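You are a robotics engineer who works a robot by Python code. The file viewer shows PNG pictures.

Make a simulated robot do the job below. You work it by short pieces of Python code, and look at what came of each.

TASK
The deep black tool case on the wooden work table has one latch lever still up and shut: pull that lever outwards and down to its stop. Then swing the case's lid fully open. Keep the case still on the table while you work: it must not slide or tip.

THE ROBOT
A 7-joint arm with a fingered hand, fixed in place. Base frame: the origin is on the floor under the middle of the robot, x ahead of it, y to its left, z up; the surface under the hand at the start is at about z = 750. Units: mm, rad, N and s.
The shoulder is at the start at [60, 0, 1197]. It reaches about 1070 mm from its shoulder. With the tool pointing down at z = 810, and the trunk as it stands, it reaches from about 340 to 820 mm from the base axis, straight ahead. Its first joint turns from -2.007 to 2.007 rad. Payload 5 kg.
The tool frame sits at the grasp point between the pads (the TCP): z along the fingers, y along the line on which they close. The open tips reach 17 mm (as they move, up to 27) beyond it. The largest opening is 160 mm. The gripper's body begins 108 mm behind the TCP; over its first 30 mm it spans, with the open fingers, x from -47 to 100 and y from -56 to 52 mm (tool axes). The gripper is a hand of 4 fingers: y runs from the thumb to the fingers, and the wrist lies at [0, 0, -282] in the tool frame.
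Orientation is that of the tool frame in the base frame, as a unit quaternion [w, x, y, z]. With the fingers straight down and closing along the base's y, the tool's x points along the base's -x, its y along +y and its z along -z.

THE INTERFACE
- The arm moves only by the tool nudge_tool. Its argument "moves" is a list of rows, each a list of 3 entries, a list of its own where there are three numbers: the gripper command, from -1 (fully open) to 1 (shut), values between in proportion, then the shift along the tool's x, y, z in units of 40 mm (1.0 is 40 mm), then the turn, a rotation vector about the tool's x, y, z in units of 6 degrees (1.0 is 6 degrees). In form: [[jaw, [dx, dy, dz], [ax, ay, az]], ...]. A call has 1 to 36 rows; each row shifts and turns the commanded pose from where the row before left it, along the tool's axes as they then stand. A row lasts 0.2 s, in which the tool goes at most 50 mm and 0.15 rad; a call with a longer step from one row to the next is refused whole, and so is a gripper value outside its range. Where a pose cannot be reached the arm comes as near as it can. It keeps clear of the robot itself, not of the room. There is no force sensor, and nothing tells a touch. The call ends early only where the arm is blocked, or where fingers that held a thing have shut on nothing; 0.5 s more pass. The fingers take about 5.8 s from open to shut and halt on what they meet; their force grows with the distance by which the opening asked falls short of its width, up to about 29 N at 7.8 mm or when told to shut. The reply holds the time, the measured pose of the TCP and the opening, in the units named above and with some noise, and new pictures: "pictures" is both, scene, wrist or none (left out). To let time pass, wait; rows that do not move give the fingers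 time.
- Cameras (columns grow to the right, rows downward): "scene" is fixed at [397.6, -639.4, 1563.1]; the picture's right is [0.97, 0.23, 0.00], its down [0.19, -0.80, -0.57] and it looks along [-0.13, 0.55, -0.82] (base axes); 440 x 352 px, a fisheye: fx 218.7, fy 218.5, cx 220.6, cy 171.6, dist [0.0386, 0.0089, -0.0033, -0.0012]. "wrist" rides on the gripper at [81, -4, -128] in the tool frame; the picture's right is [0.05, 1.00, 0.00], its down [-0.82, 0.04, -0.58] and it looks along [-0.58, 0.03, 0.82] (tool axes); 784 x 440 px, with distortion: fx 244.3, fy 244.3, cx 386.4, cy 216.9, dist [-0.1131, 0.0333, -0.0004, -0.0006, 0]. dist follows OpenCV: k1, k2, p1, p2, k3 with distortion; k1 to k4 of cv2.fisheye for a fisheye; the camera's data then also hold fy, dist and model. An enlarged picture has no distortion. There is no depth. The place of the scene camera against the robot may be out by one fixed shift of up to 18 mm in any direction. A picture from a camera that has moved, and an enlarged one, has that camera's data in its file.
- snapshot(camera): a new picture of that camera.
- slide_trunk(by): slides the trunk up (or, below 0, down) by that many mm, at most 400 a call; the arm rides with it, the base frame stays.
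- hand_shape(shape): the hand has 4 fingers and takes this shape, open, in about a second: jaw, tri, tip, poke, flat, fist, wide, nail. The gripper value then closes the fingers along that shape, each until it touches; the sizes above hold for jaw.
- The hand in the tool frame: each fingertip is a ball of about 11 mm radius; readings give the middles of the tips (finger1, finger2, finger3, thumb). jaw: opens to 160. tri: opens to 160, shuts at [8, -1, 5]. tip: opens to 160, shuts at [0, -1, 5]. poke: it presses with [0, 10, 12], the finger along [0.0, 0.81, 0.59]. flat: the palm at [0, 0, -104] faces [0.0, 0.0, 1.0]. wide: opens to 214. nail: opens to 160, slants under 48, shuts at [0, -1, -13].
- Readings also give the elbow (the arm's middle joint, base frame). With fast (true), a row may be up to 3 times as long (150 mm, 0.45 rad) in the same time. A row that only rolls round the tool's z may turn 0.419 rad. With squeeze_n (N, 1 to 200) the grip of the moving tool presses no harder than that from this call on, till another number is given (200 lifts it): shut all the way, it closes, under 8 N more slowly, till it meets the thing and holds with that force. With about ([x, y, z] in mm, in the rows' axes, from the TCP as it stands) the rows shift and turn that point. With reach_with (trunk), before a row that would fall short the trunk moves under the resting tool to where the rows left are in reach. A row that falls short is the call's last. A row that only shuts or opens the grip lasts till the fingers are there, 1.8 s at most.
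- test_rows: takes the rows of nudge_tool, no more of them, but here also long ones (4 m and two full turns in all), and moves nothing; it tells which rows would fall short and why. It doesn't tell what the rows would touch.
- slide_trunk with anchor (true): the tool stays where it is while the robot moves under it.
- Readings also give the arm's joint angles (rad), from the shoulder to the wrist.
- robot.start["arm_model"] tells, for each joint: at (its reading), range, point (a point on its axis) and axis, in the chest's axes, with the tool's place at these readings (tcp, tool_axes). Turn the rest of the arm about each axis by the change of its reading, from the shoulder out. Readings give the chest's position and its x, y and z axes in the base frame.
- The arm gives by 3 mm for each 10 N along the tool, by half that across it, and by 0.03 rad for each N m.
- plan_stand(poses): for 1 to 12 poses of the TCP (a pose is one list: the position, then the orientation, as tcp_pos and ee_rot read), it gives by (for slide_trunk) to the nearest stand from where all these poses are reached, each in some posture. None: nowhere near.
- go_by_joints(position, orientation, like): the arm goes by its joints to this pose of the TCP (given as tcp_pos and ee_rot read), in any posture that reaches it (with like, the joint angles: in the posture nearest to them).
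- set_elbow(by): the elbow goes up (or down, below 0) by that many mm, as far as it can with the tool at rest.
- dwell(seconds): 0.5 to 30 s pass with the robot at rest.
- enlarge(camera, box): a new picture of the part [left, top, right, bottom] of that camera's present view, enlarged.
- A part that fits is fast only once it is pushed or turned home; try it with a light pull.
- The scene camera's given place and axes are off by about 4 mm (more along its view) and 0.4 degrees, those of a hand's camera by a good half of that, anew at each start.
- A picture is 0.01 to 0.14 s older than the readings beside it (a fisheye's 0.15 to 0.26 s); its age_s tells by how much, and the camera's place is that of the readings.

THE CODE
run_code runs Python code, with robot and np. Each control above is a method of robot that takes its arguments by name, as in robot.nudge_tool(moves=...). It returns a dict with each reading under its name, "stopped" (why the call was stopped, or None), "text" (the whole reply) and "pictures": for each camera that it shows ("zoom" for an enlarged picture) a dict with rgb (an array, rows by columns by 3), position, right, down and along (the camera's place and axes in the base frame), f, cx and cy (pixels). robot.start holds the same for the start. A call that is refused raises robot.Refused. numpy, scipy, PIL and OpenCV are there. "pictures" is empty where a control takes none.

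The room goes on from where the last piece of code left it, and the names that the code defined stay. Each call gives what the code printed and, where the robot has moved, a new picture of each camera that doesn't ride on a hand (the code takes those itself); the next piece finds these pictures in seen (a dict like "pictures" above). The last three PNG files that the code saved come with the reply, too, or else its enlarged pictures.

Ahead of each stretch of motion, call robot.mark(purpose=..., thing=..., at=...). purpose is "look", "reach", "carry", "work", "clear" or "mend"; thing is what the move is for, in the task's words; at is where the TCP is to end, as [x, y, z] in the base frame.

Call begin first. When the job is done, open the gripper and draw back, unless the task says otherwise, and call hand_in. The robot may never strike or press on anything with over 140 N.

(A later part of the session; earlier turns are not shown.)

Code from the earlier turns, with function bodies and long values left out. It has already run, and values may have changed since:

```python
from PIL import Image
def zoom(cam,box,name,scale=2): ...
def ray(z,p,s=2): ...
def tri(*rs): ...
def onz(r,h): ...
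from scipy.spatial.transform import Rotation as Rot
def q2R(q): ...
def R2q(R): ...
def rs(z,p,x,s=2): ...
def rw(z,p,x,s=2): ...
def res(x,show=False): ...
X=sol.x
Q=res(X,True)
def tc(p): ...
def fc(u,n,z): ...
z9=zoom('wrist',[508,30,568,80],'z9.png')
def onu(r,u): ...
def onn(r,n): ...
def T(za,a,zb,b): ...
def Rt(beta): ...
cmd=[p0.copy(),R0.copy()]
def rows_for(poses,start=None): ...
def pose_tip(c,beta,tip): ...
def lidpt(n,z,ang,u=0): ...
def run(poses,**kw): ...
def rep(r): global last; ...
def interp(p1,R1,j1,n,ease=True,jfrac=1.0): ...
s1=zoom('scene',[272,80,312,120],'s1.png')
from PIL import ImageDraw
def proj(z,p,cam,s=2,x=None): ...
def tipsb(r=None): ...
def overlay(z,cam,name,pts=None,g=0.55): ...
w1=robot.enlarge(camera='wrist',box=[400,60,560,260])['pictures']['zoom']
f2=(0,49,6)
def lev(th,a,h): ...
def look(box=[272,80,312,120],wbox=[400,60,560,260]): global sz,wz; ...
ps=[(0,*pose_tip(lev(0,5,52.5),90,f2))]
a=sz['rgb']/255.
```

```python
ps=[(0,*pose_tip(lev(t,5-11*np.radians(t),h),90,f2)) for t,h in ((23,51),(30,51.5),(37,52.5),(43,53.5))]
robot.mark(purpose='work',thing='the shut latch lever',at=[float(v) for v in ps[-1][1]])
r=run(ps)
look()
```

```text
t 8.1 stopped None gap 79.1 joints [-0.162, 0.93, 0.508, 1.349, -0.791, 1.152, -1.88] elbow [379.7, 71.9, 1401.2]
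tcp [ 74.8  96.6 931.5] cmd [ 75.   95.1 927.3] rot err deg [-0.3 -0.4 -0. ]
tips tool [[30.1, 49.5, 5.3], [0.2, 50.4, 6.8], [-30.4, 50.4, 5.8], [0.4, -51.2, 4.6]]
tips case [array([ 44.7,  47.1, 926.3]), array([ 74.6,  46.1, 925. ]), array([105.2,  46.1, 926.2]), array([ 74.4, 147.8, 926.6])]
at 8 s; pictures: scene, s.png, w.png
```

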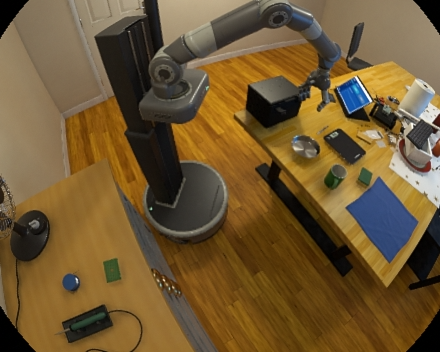

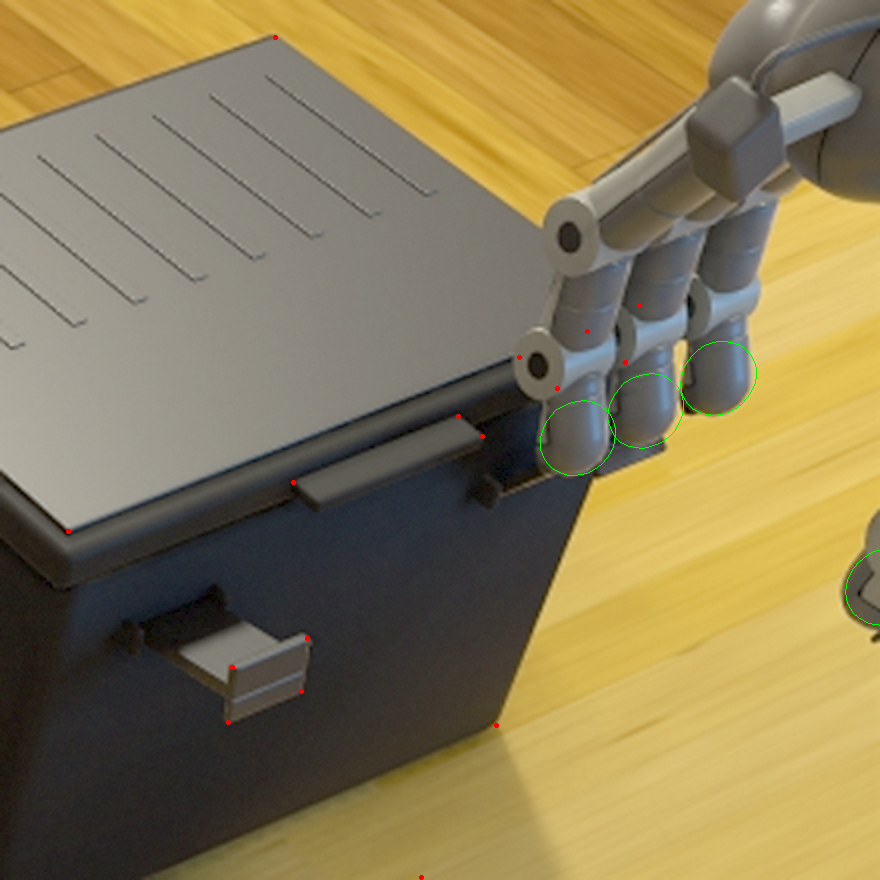

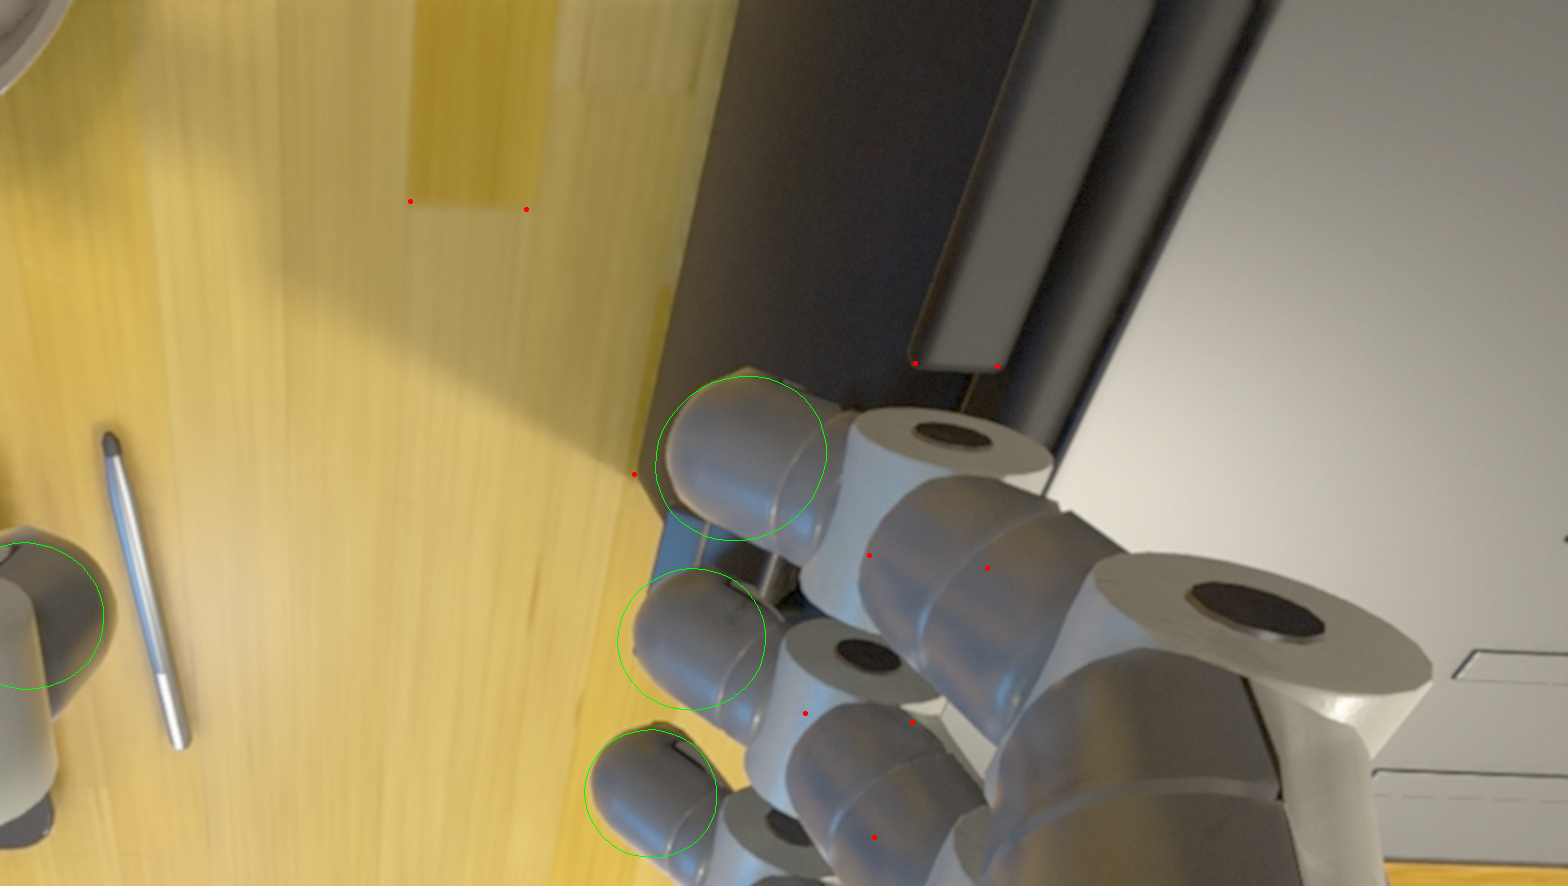

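```python
def levang(p): return round(np.degrees(np.arctan2(p[1]-12,p[2]-880)-np.arctan2(10.6,44.2)),1),round(np.hypot(p[1]-12,p[2]-880),1)
for a,u in (((598,475),61),((665,447),89)):
    p=onu(rs(sz,a,X),u);print(p,levang(p))
for a,u in (((669,512),61),((634,655),89)):
    p=onu(rw(wz,a,X),u);print(p,levang(p))
a=sz['rgb']/255.
Image.fromarray((255*np.clip(a*2,0,1)**0.6).astype(np.uint8)[160:290,220:380]).resize((1280,1040),Image.BICUBIC).save('b.png')
```

```text
[ 61.   47.7 907.2] (np.float64(39.1), np.float64(44.9))
[ 89.   48.2 907.9] (np.float64(38.9), np.float64(45.7))
[ 61.   48.4 908.2] (np.float64(38.8), np.float64(46.0))
[ 89.   48.1 907.5] (np.float64(39.2), np.float64(45.4))
at 8 s; pictures: b.png
```

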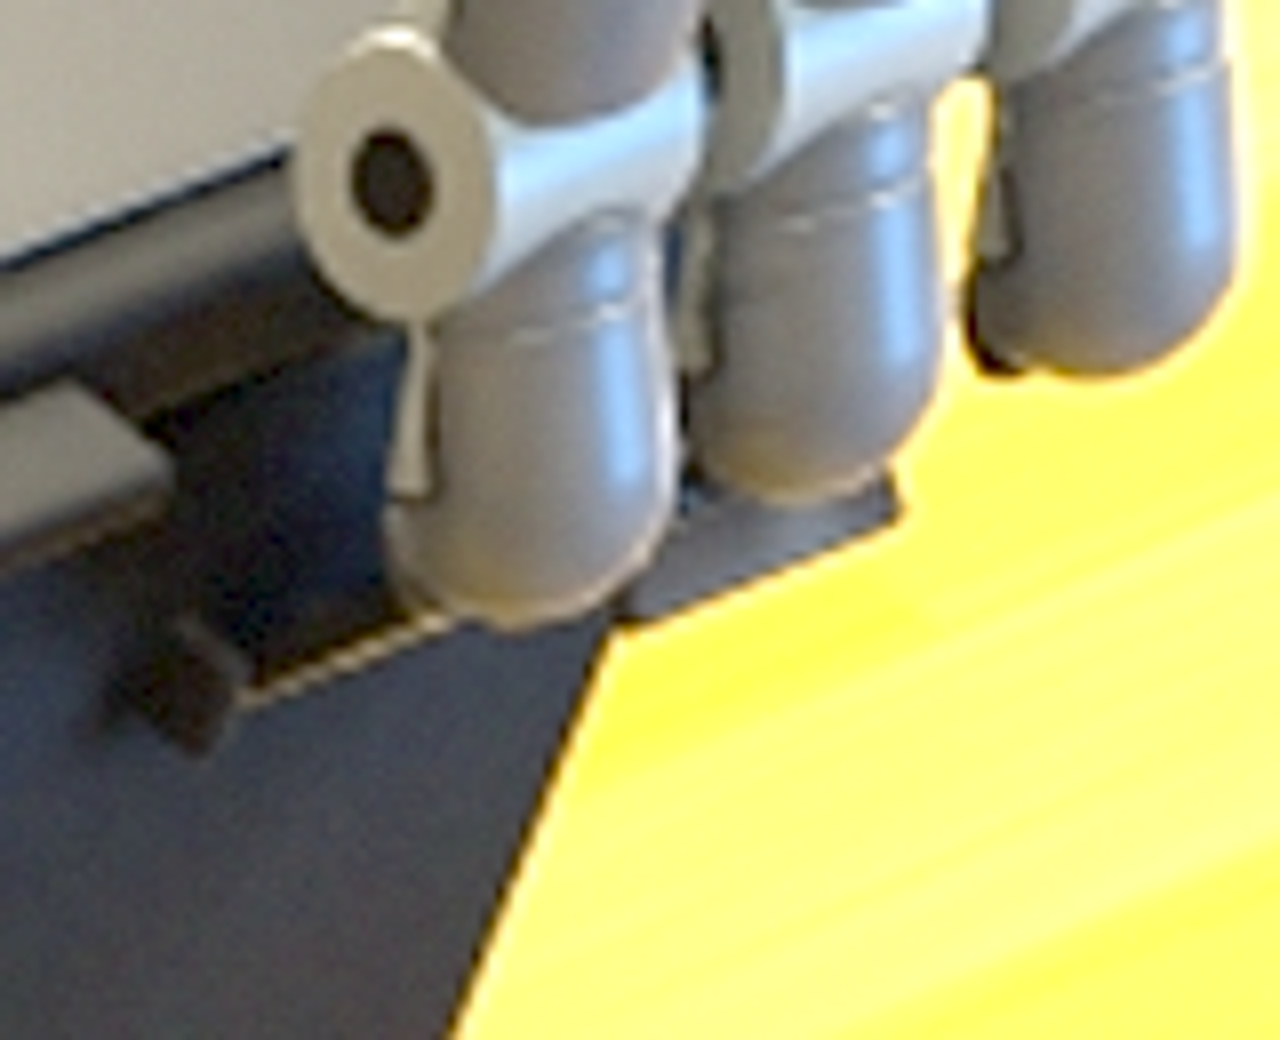

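```python
path=[(44.5,928.5,90),(37,932,90),(28,931,89),(29.5,926,87),(36.5,921.5,83),(42.5,916,79),(47.5,910,75),(50.5,905,73),(51,902.5,72)]
ps=[(0,*pose_tip((75,n,z),b,f2)) for n,z,b in path]
robot.mark(purpose='work',thing='the latch lever',at=[float(v) for v in ps[-1][1]])
r=run(ps)
look()
```

```text
t 10.4 stopped None gap 79.1 joints [-0.01, 1.117, 0.627, 1.19, -0.653, 1.269, -2.168] elbow [420.7, 27.4, 1337.4]
tcp [ 74.1  99.2 896. ] cmd [ 75.   99.5 893.1] rot err deg [-0.1 -0.1 -0.5]
tips tool [[30.1, 49.5, 5.3], [0.2, 50.1, 5.4], [-30.4, 50.4, 5.8], [0.4, -51.2, 4.6]]
tips case [array([ 43.6,  50.8, 906.3]), array([ 73.5,  49.9, 906.5]), array([104.1,  49.3, 906.3]), array([ 74.1, 146.4, 875.7])]
at 10 s; pictures: scene, s.png, w.png
```

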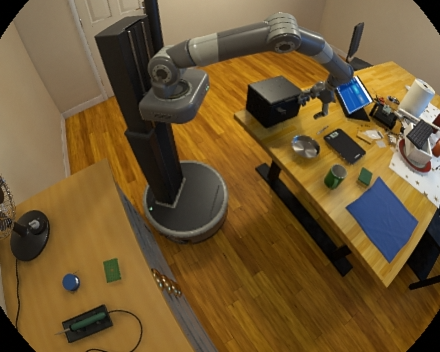

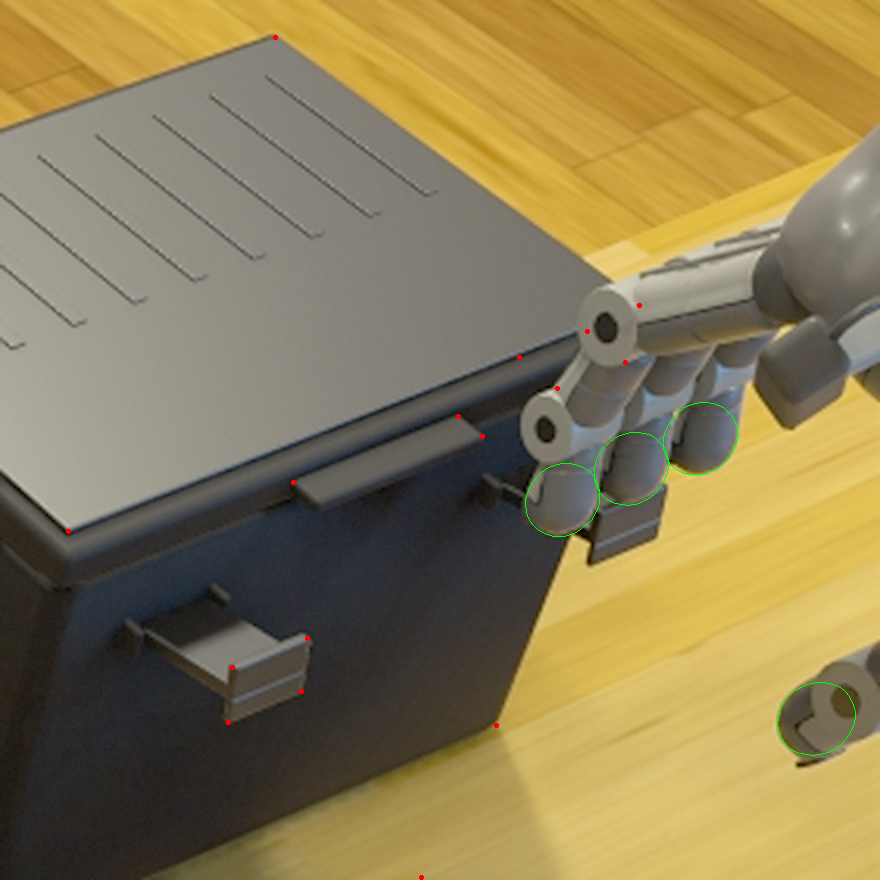

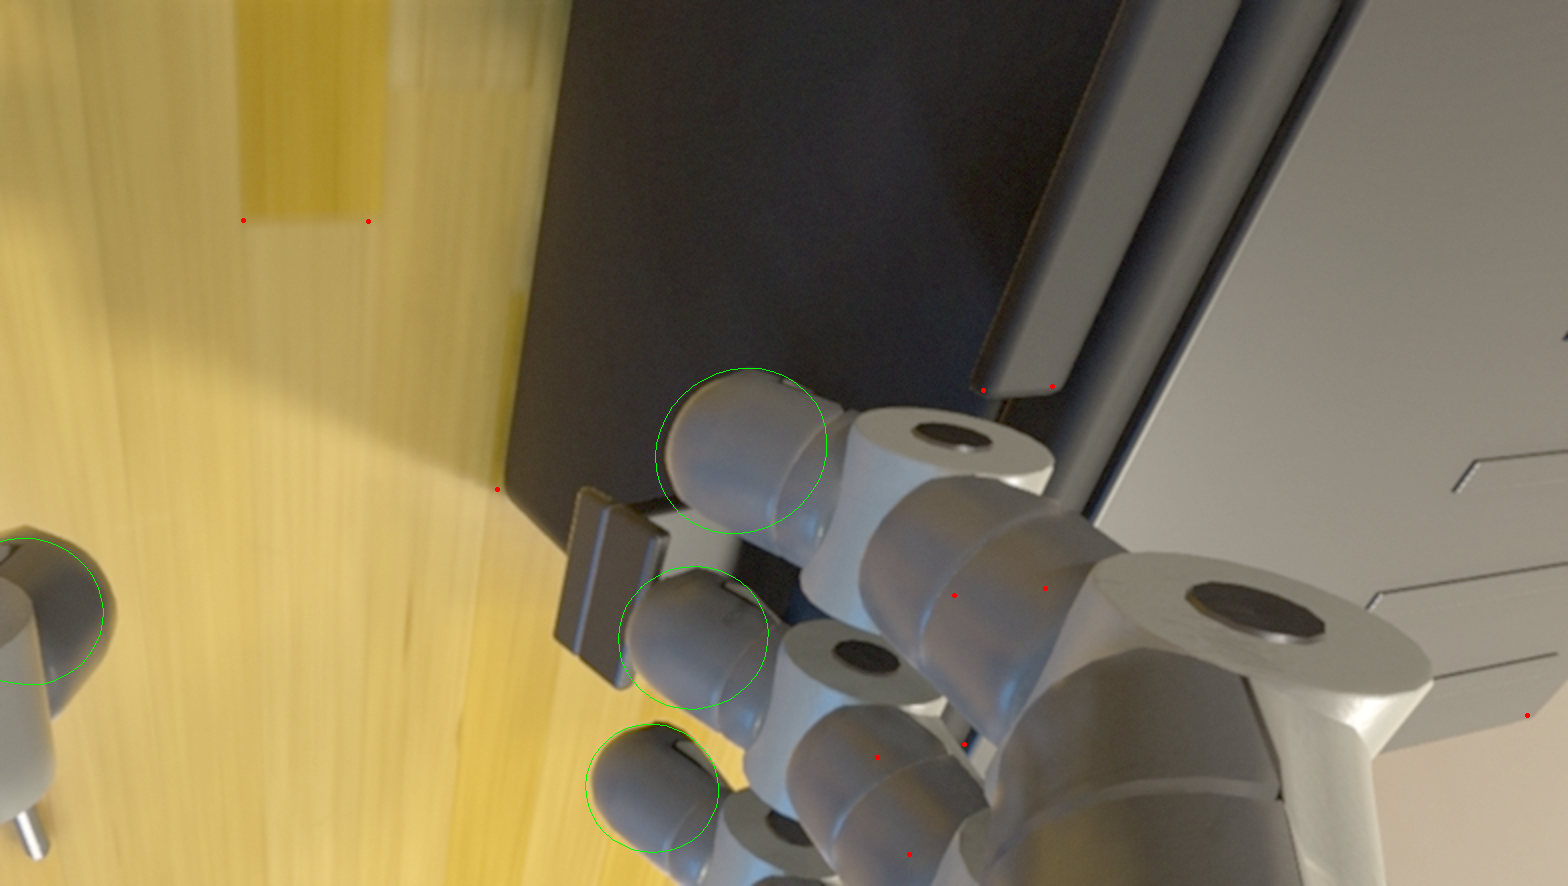

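```python
for a,u in (((590,563),61),((657,538),89),((228,722),-89),((302,692),-61)):
    p=onu(rs(sz,a,X),u);print(p,levang(p))
for a,u in (((581,490),61),((555,636),89)):
    p=onu(rw(wz,a,X),u);print(p,levang(p))
for a,u in (((387,485),-89),((472,688),-61)):
    p=onu(rw(z9,a,X),u);print(p,levang(p))
szA=sz
a=sz['rgb']/255.
Image.fromarray((255*np.clip(a*2,0,1)**0.6).astype(np.uint8)[200:380,40:360]).resize((1600,900),Image.BICUBIC).save('b.png')
```

```text
[ 61.   57.1 879.8] (np.float64(76.8), np.float64(45.1))
[ 89.   58.5 879.8] (np.float64(76.8), np.float64(46.5))
[-89.   57.1 877.7] (np.float64(79.4), np.float64(45.2))
[-61.   58.8 879. ] (np.float64(77.7), np.float64(46.8))
[ 61.   56.3 877.5] (np.float64(79.7), np.float64(44.3))
[ 89.   56.5 878.6] (np.float64(78.3), np.float64(44.5))
[-89.   58.3 879.3] (np.float64(77.4), np.float64(46.3))
[-61.   58.7 879.8] (np.float64(76.7), np.float64(46.7))
at 10 s; pictures: b.png
```

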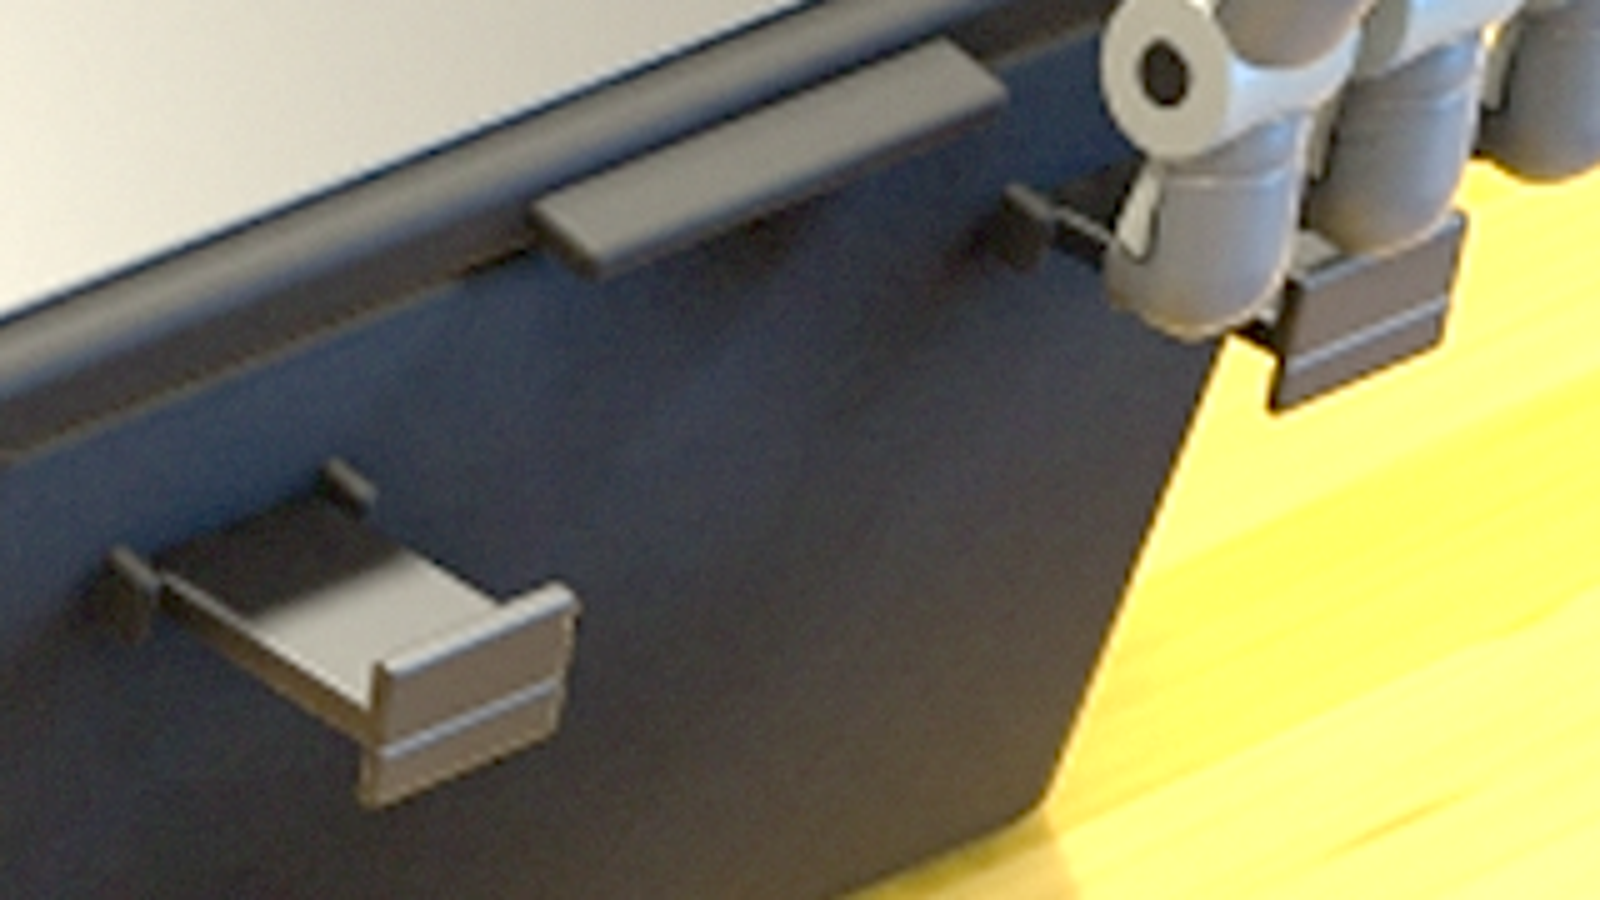

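```python
ps=[(0,*pose_tip((75,51.8,899),72,f2))]
robot.mark(purpose='work',thing='the latch lever',at=[float(v) for v in ps[-1][1]])
r=run(ps)
look()
a=np.concatenate([szA['rgb'][200:380,40:360],sz['rgb'][200:380,40:360]])/255.
Image.fromarray((255*np.clip(a*2,0,1)**0.6).astype(np.uint8)).resize((1280,1440),Image.BICUBIC).save('b.png')
```

```text
t 11.1 stopped None gap 79.2 joints [-0.009, 1.124, 0.628, 1.185, -0.653, 1.271, -2.175] elbow [418.4, 25.5, 1337.7]
tcp [ 74.9 100.8 893.7] cmd [ 75.  100.3 889.6] rot err deg [-0.5 -0.2 -0.5]
tips tool [[30.1, 49.5, 5.3], [-0.1, 51.5, 5.7], [-30.4, 50.4, 5.8], [0.4, -51.2, 4.6]]
tips case [array([ 44.4,  52.4, 904.2]), array([ 74.5,  50.2, 904.6]), array([104.9,  51. , 904.4]), array([ 75. , 147.9, 873.1])]
at 11 s; pictures: scene, s.png, w.png, b.png
```

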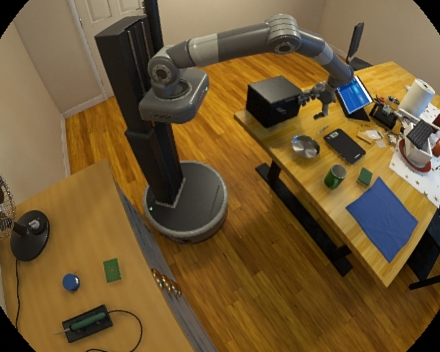

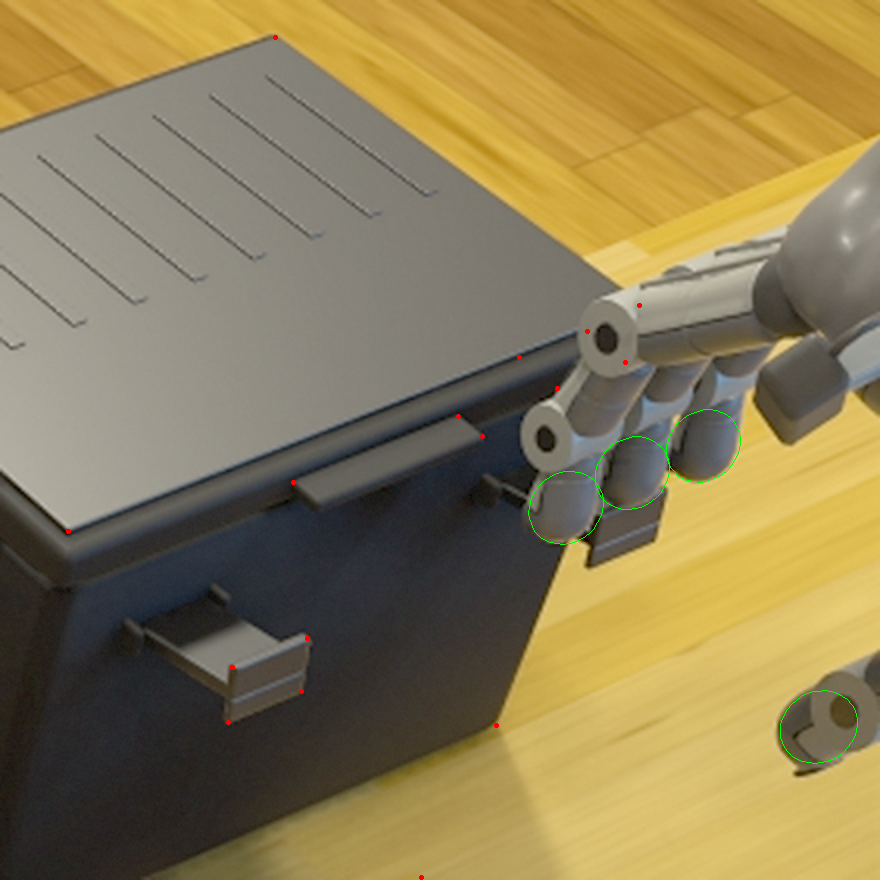

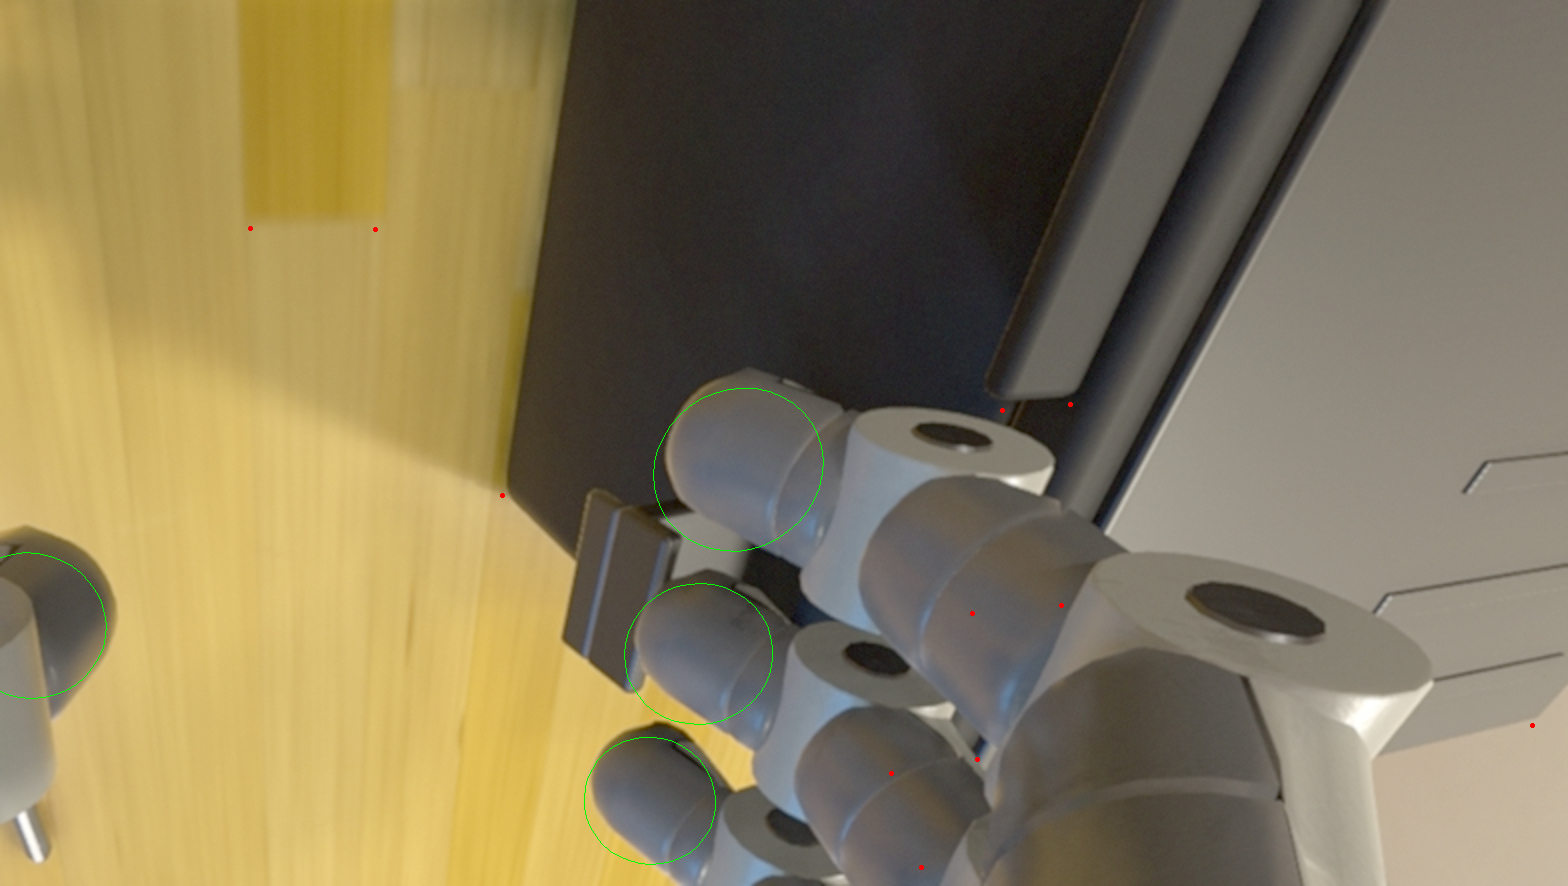

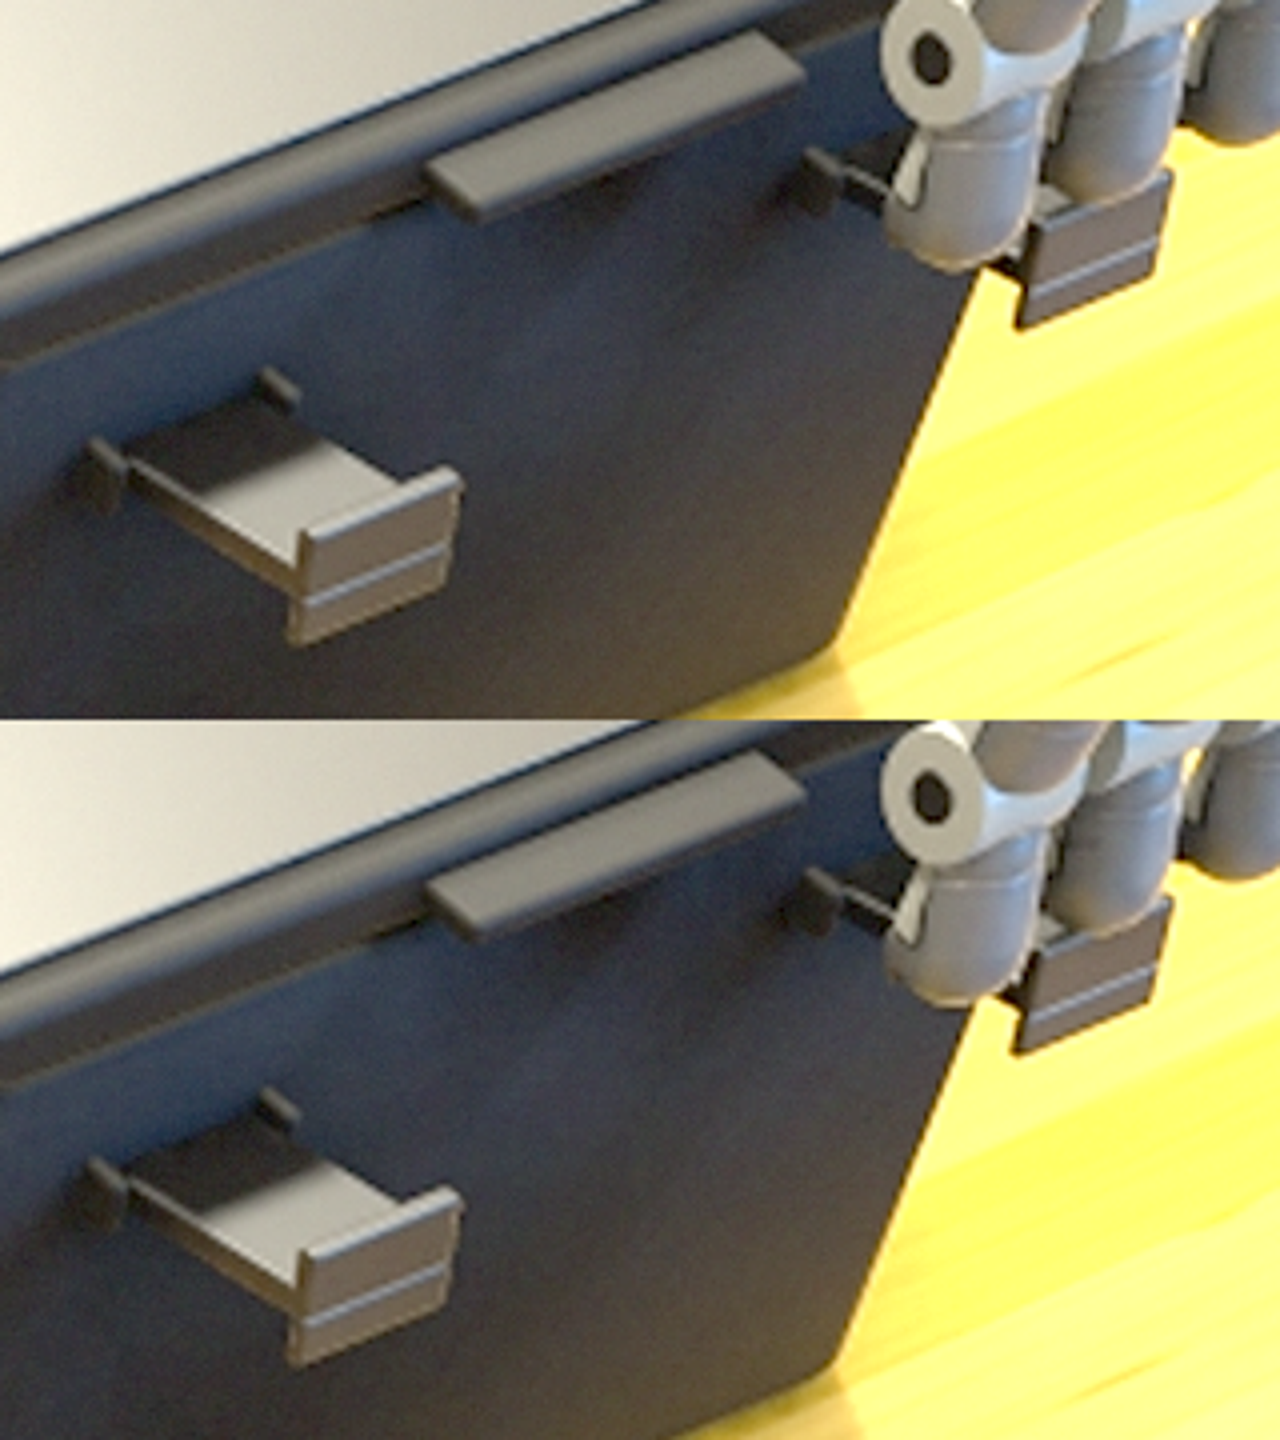

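```python
from scipy.interpolate import PchipInterpolator
def fy(j): return 11+40*(1-j)-1.0
def thumb(j): return (0,-(fy(j)+2),4.5)
def fing(j): return (0,fy(j),6)
jg=0.62
pe,Re=pose_tip((0,25,892.5),20,thumb(jg));fe=tc(pe+Re@np.array(fing(jg)));print(fe)
K=np.array([[0,75,51.8,899,72,0],[2,70,53,920,68,0.08],[6,28,48,938,44,0.36],[10,1,26,fe[2],22,jg],[13,0,fe[1],fe[2],20,jg]])
sp=PchipInterpolator(K[:,0],K[:,1:])
ps=[]
for i in range(1,14):
    u,n,z,b,j=sp(i);p,R=pose_tip((u,n,z),b,fing(j));ps.append((j,p,R));print(i,np.array([u,n,z,b]),tc(p+R@np.array(thumb(j))))
arc=[(0.8,*pose_tip(lidpt(23,899,a),20+a*0.92,thumb(.8))) for a in range(8,137,8)]
print(robot.test_rows(moves=rows_for(ps+arc))['text'])
```

```text
[ -0.    5.7 941.2]
1 [ 73.4  52.7 911.   70.5] [ 73.4 146.7 879.4]
2 [ 70.  53. 920.  68.] [ 70.  142.2 885.6]
3 [ 62.9  52.6 926.3  63.7] [ 62.9 134.8 887.4]
4 [ 51.2  51.5 931.6  57.4] [ 51.2 124.1 887.1]
5 [ 38.5  49.9 935.7  50.4] [ 38.5 111.8 886.5]
6 [ 28.  48. 938.  44.] [ 28.   99.9 886.4]
7 [ 19.3  44.6 939.3  37.5] [ 19.3  86.5 887.1]
8 [ 10.7  39.  940.3  30.7] [ 10.7  71.  889.4]
9 [  4.   32.5 941.   25. ] [  4.   56.9 892.1]
10 [  1.   26.  941.2  22. ] [  1.   47.  893.2]
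11 [  0.5  19.6 941.2  21. ] [  0.5  39.8 892.8]
12 [  0.1  12.8 941.2  20.3] [  0.1  32.4 892.6]
13 [  0.    5.7 941.2  20. ] [  0.   25.  892.5]
every row is in reach
fingertips at the last pose, as now bent (base frame): [[241.0, 574.0, 1002.0], [262.0, 595.0, 1000.0], [285.0, 615.0, 1002.0], [302.0, 553.0, 1086.0]]
at 11 s; pictures: scene
```

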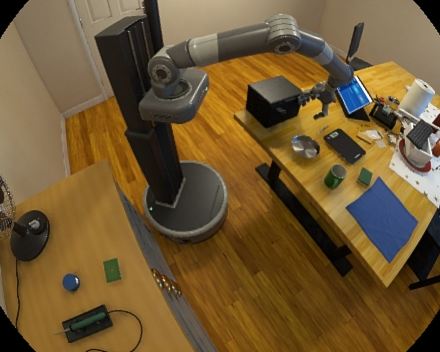

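```python
robot.mark(purpose='reach',thing="the case's lid (its front tab)",at=[float(v) for v in ps[-1][1]])
r=run(ps)
look(box=[265,75,315,125],wbox=[300,100,500,260])
w=robot.snapshot(camera='wrist')['pictures']['wrist'];Image.fromarray((255*(w['rgb']/255.)**.6).astype(np.uint8)).resize((1568,880),Image.LANCZOS).save('wf.png')
```

```text
t 14.2 stopped None gap 30.5 joints [0.281, 1.45, 0.862, 1.168, -0.396, 1.712, -2.658] elbow [439.2, -78.8, 1218.5]
tcp [ -1.3  20.4 919.7] cmd [  0.   19.9 919.6] rot err deg [ 0.1  0.1 -0.1]
tips tool [[30.6, 25.9, 7.1], [-0.9, 25.4, 6.6], [-30.5, 25.3, 5.8], [-0.7, -27.9, 3.5]]
tips case [array([-31.9,   4.9, 941.6]), array([ -0.4,   5.5, 941.3]), array([ 29.2,   6.2, 941.5]), array([ -0.6,  26.7, 892.3])]
at 14 s; pictures: scene, s.png, w.png, wf.png
```

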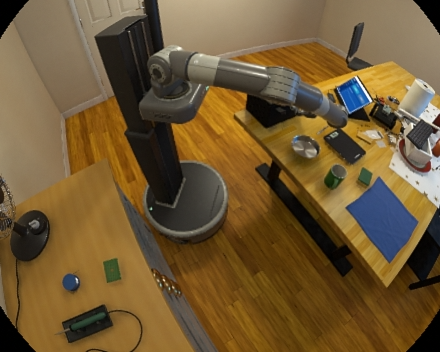

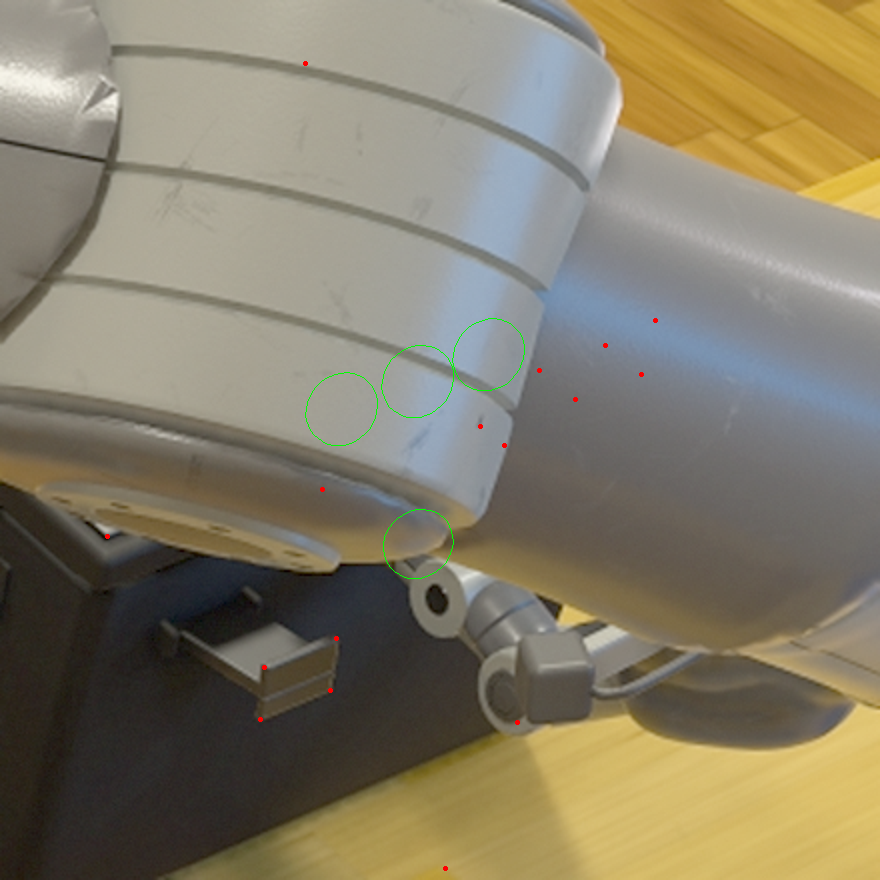

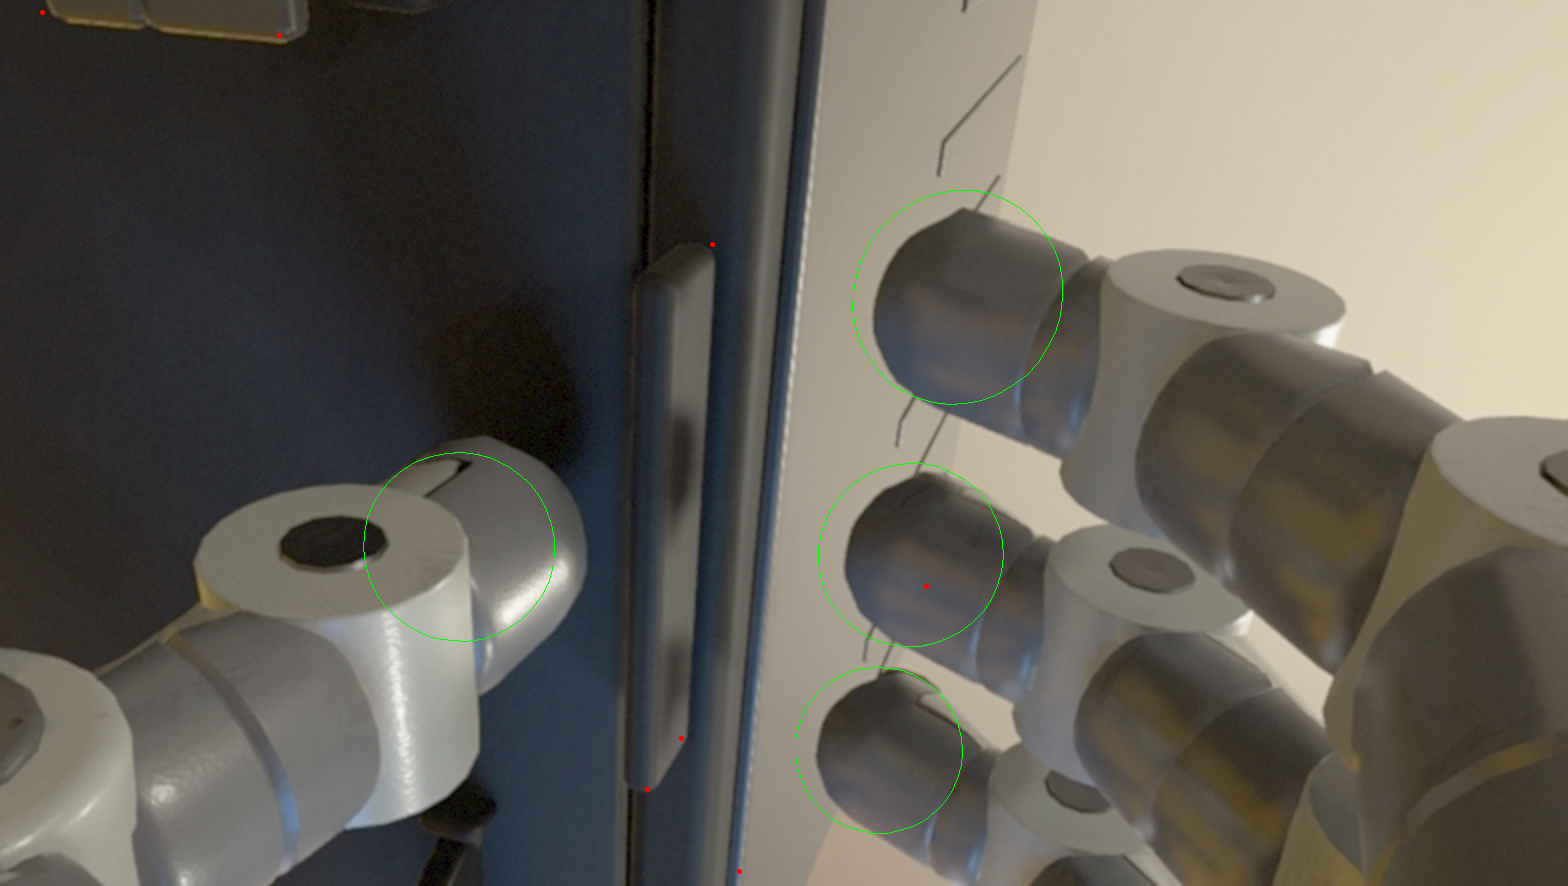

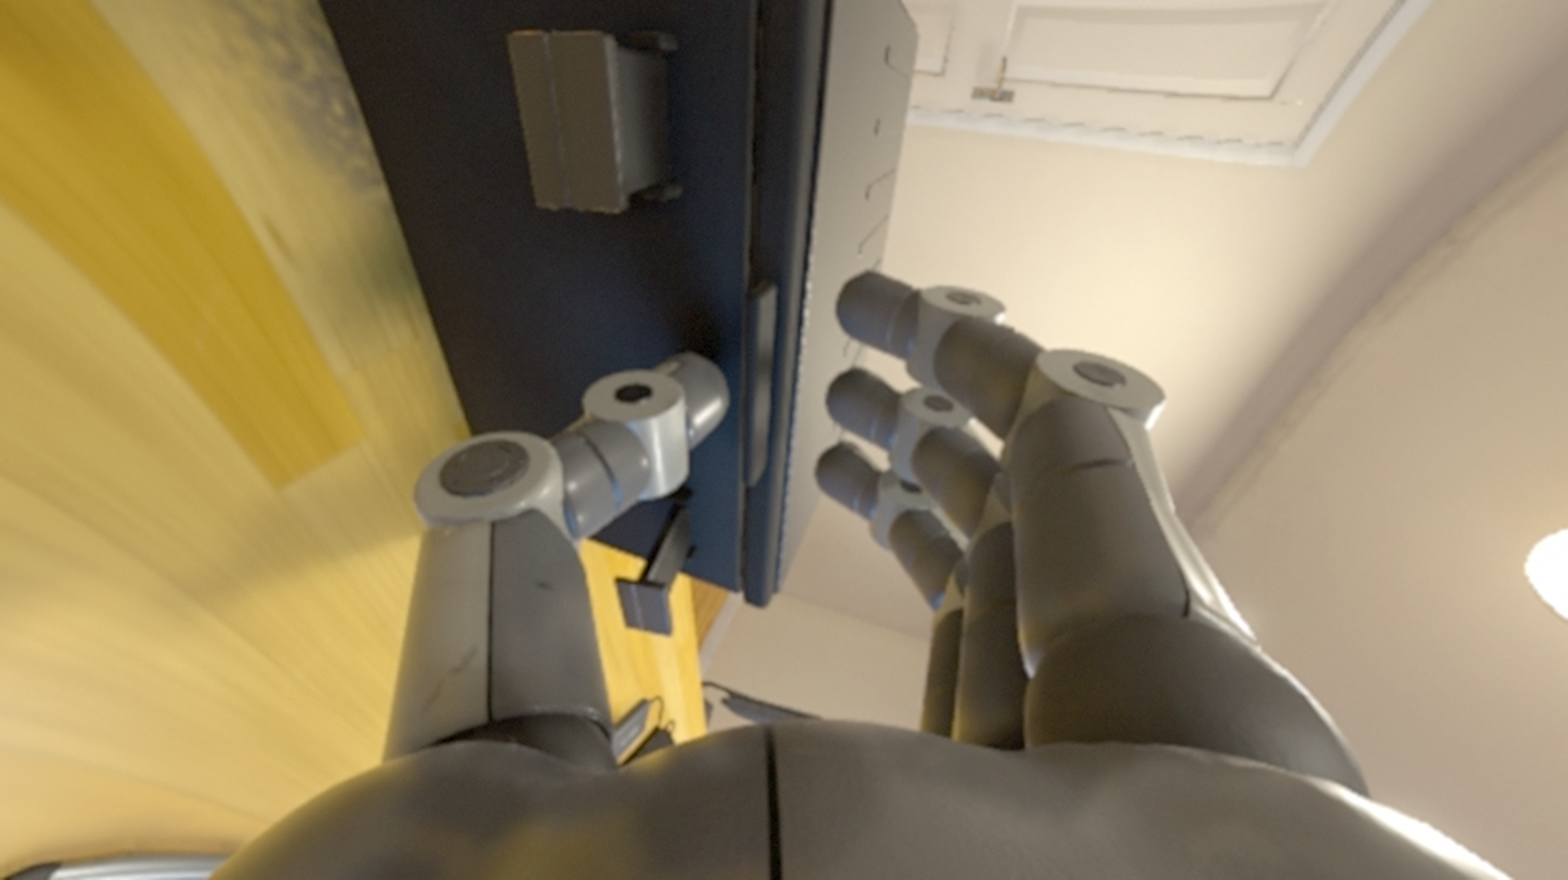

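```python
wzA=wz;lastA=last
def thumb(j): return (0,-(fy(j)+2.5),4)
def lidpose(a,j,n=23,z=898.5,b=None):
    return (j,*pose_tip(lidpt(n,z,a),20+0.92*a if b is None else b,thumb(j)))
ps=[lidpose(0,0.67,z=896),lidpose(1,0.73),lidpose(4,0.78),lidpose(8.5,0.78),lidpose(13.5,0.78),lidpose(18,0.78)]
robot.mark(purpose='work',thing="the case's lid",at=[float(v) for v in ps[-1][1]])
r=run(ps)
look(box=[243,62,313,132],wbox=[300,100,500,260])
def wfull():
    w=robot.snapshot(camera='wrist')['pictures']['wrist'];Image.fromarray((255*(w['rgb']/255.)**.6).astype(np.uint8)).resize((1568,880),Image.LANCZOS).save('wf.png')
wfull()
```

```text
t 16.0 stopped None gap 15.9 joints [0.288, 1.145, 0.876, 1.415, -0.358, 1.464, -2.424] elbow [415.6, -73.5, 1333.8]
tcp [ -0.6   4.4 984.3] cmd [ -0.    5.1 984.4] rot err deg [-0.   0.  -0.2]
tips tool [[29.8, 16.6, 5.4], [-0.7, 18.5, 5.6], [-29.3, 17.2, 6.1], [0.6, -17.4, 3.2]]
tips case [array([-30.5,  -9.7, 994.4]), array([  0. , -11.1, 995.8]), array([ 28.6, -10.8, 994.6]), array([ -1.1,  12.2, 968.4])]
at 16 s; pictures: scene, s.png, w.png, wf.png
```

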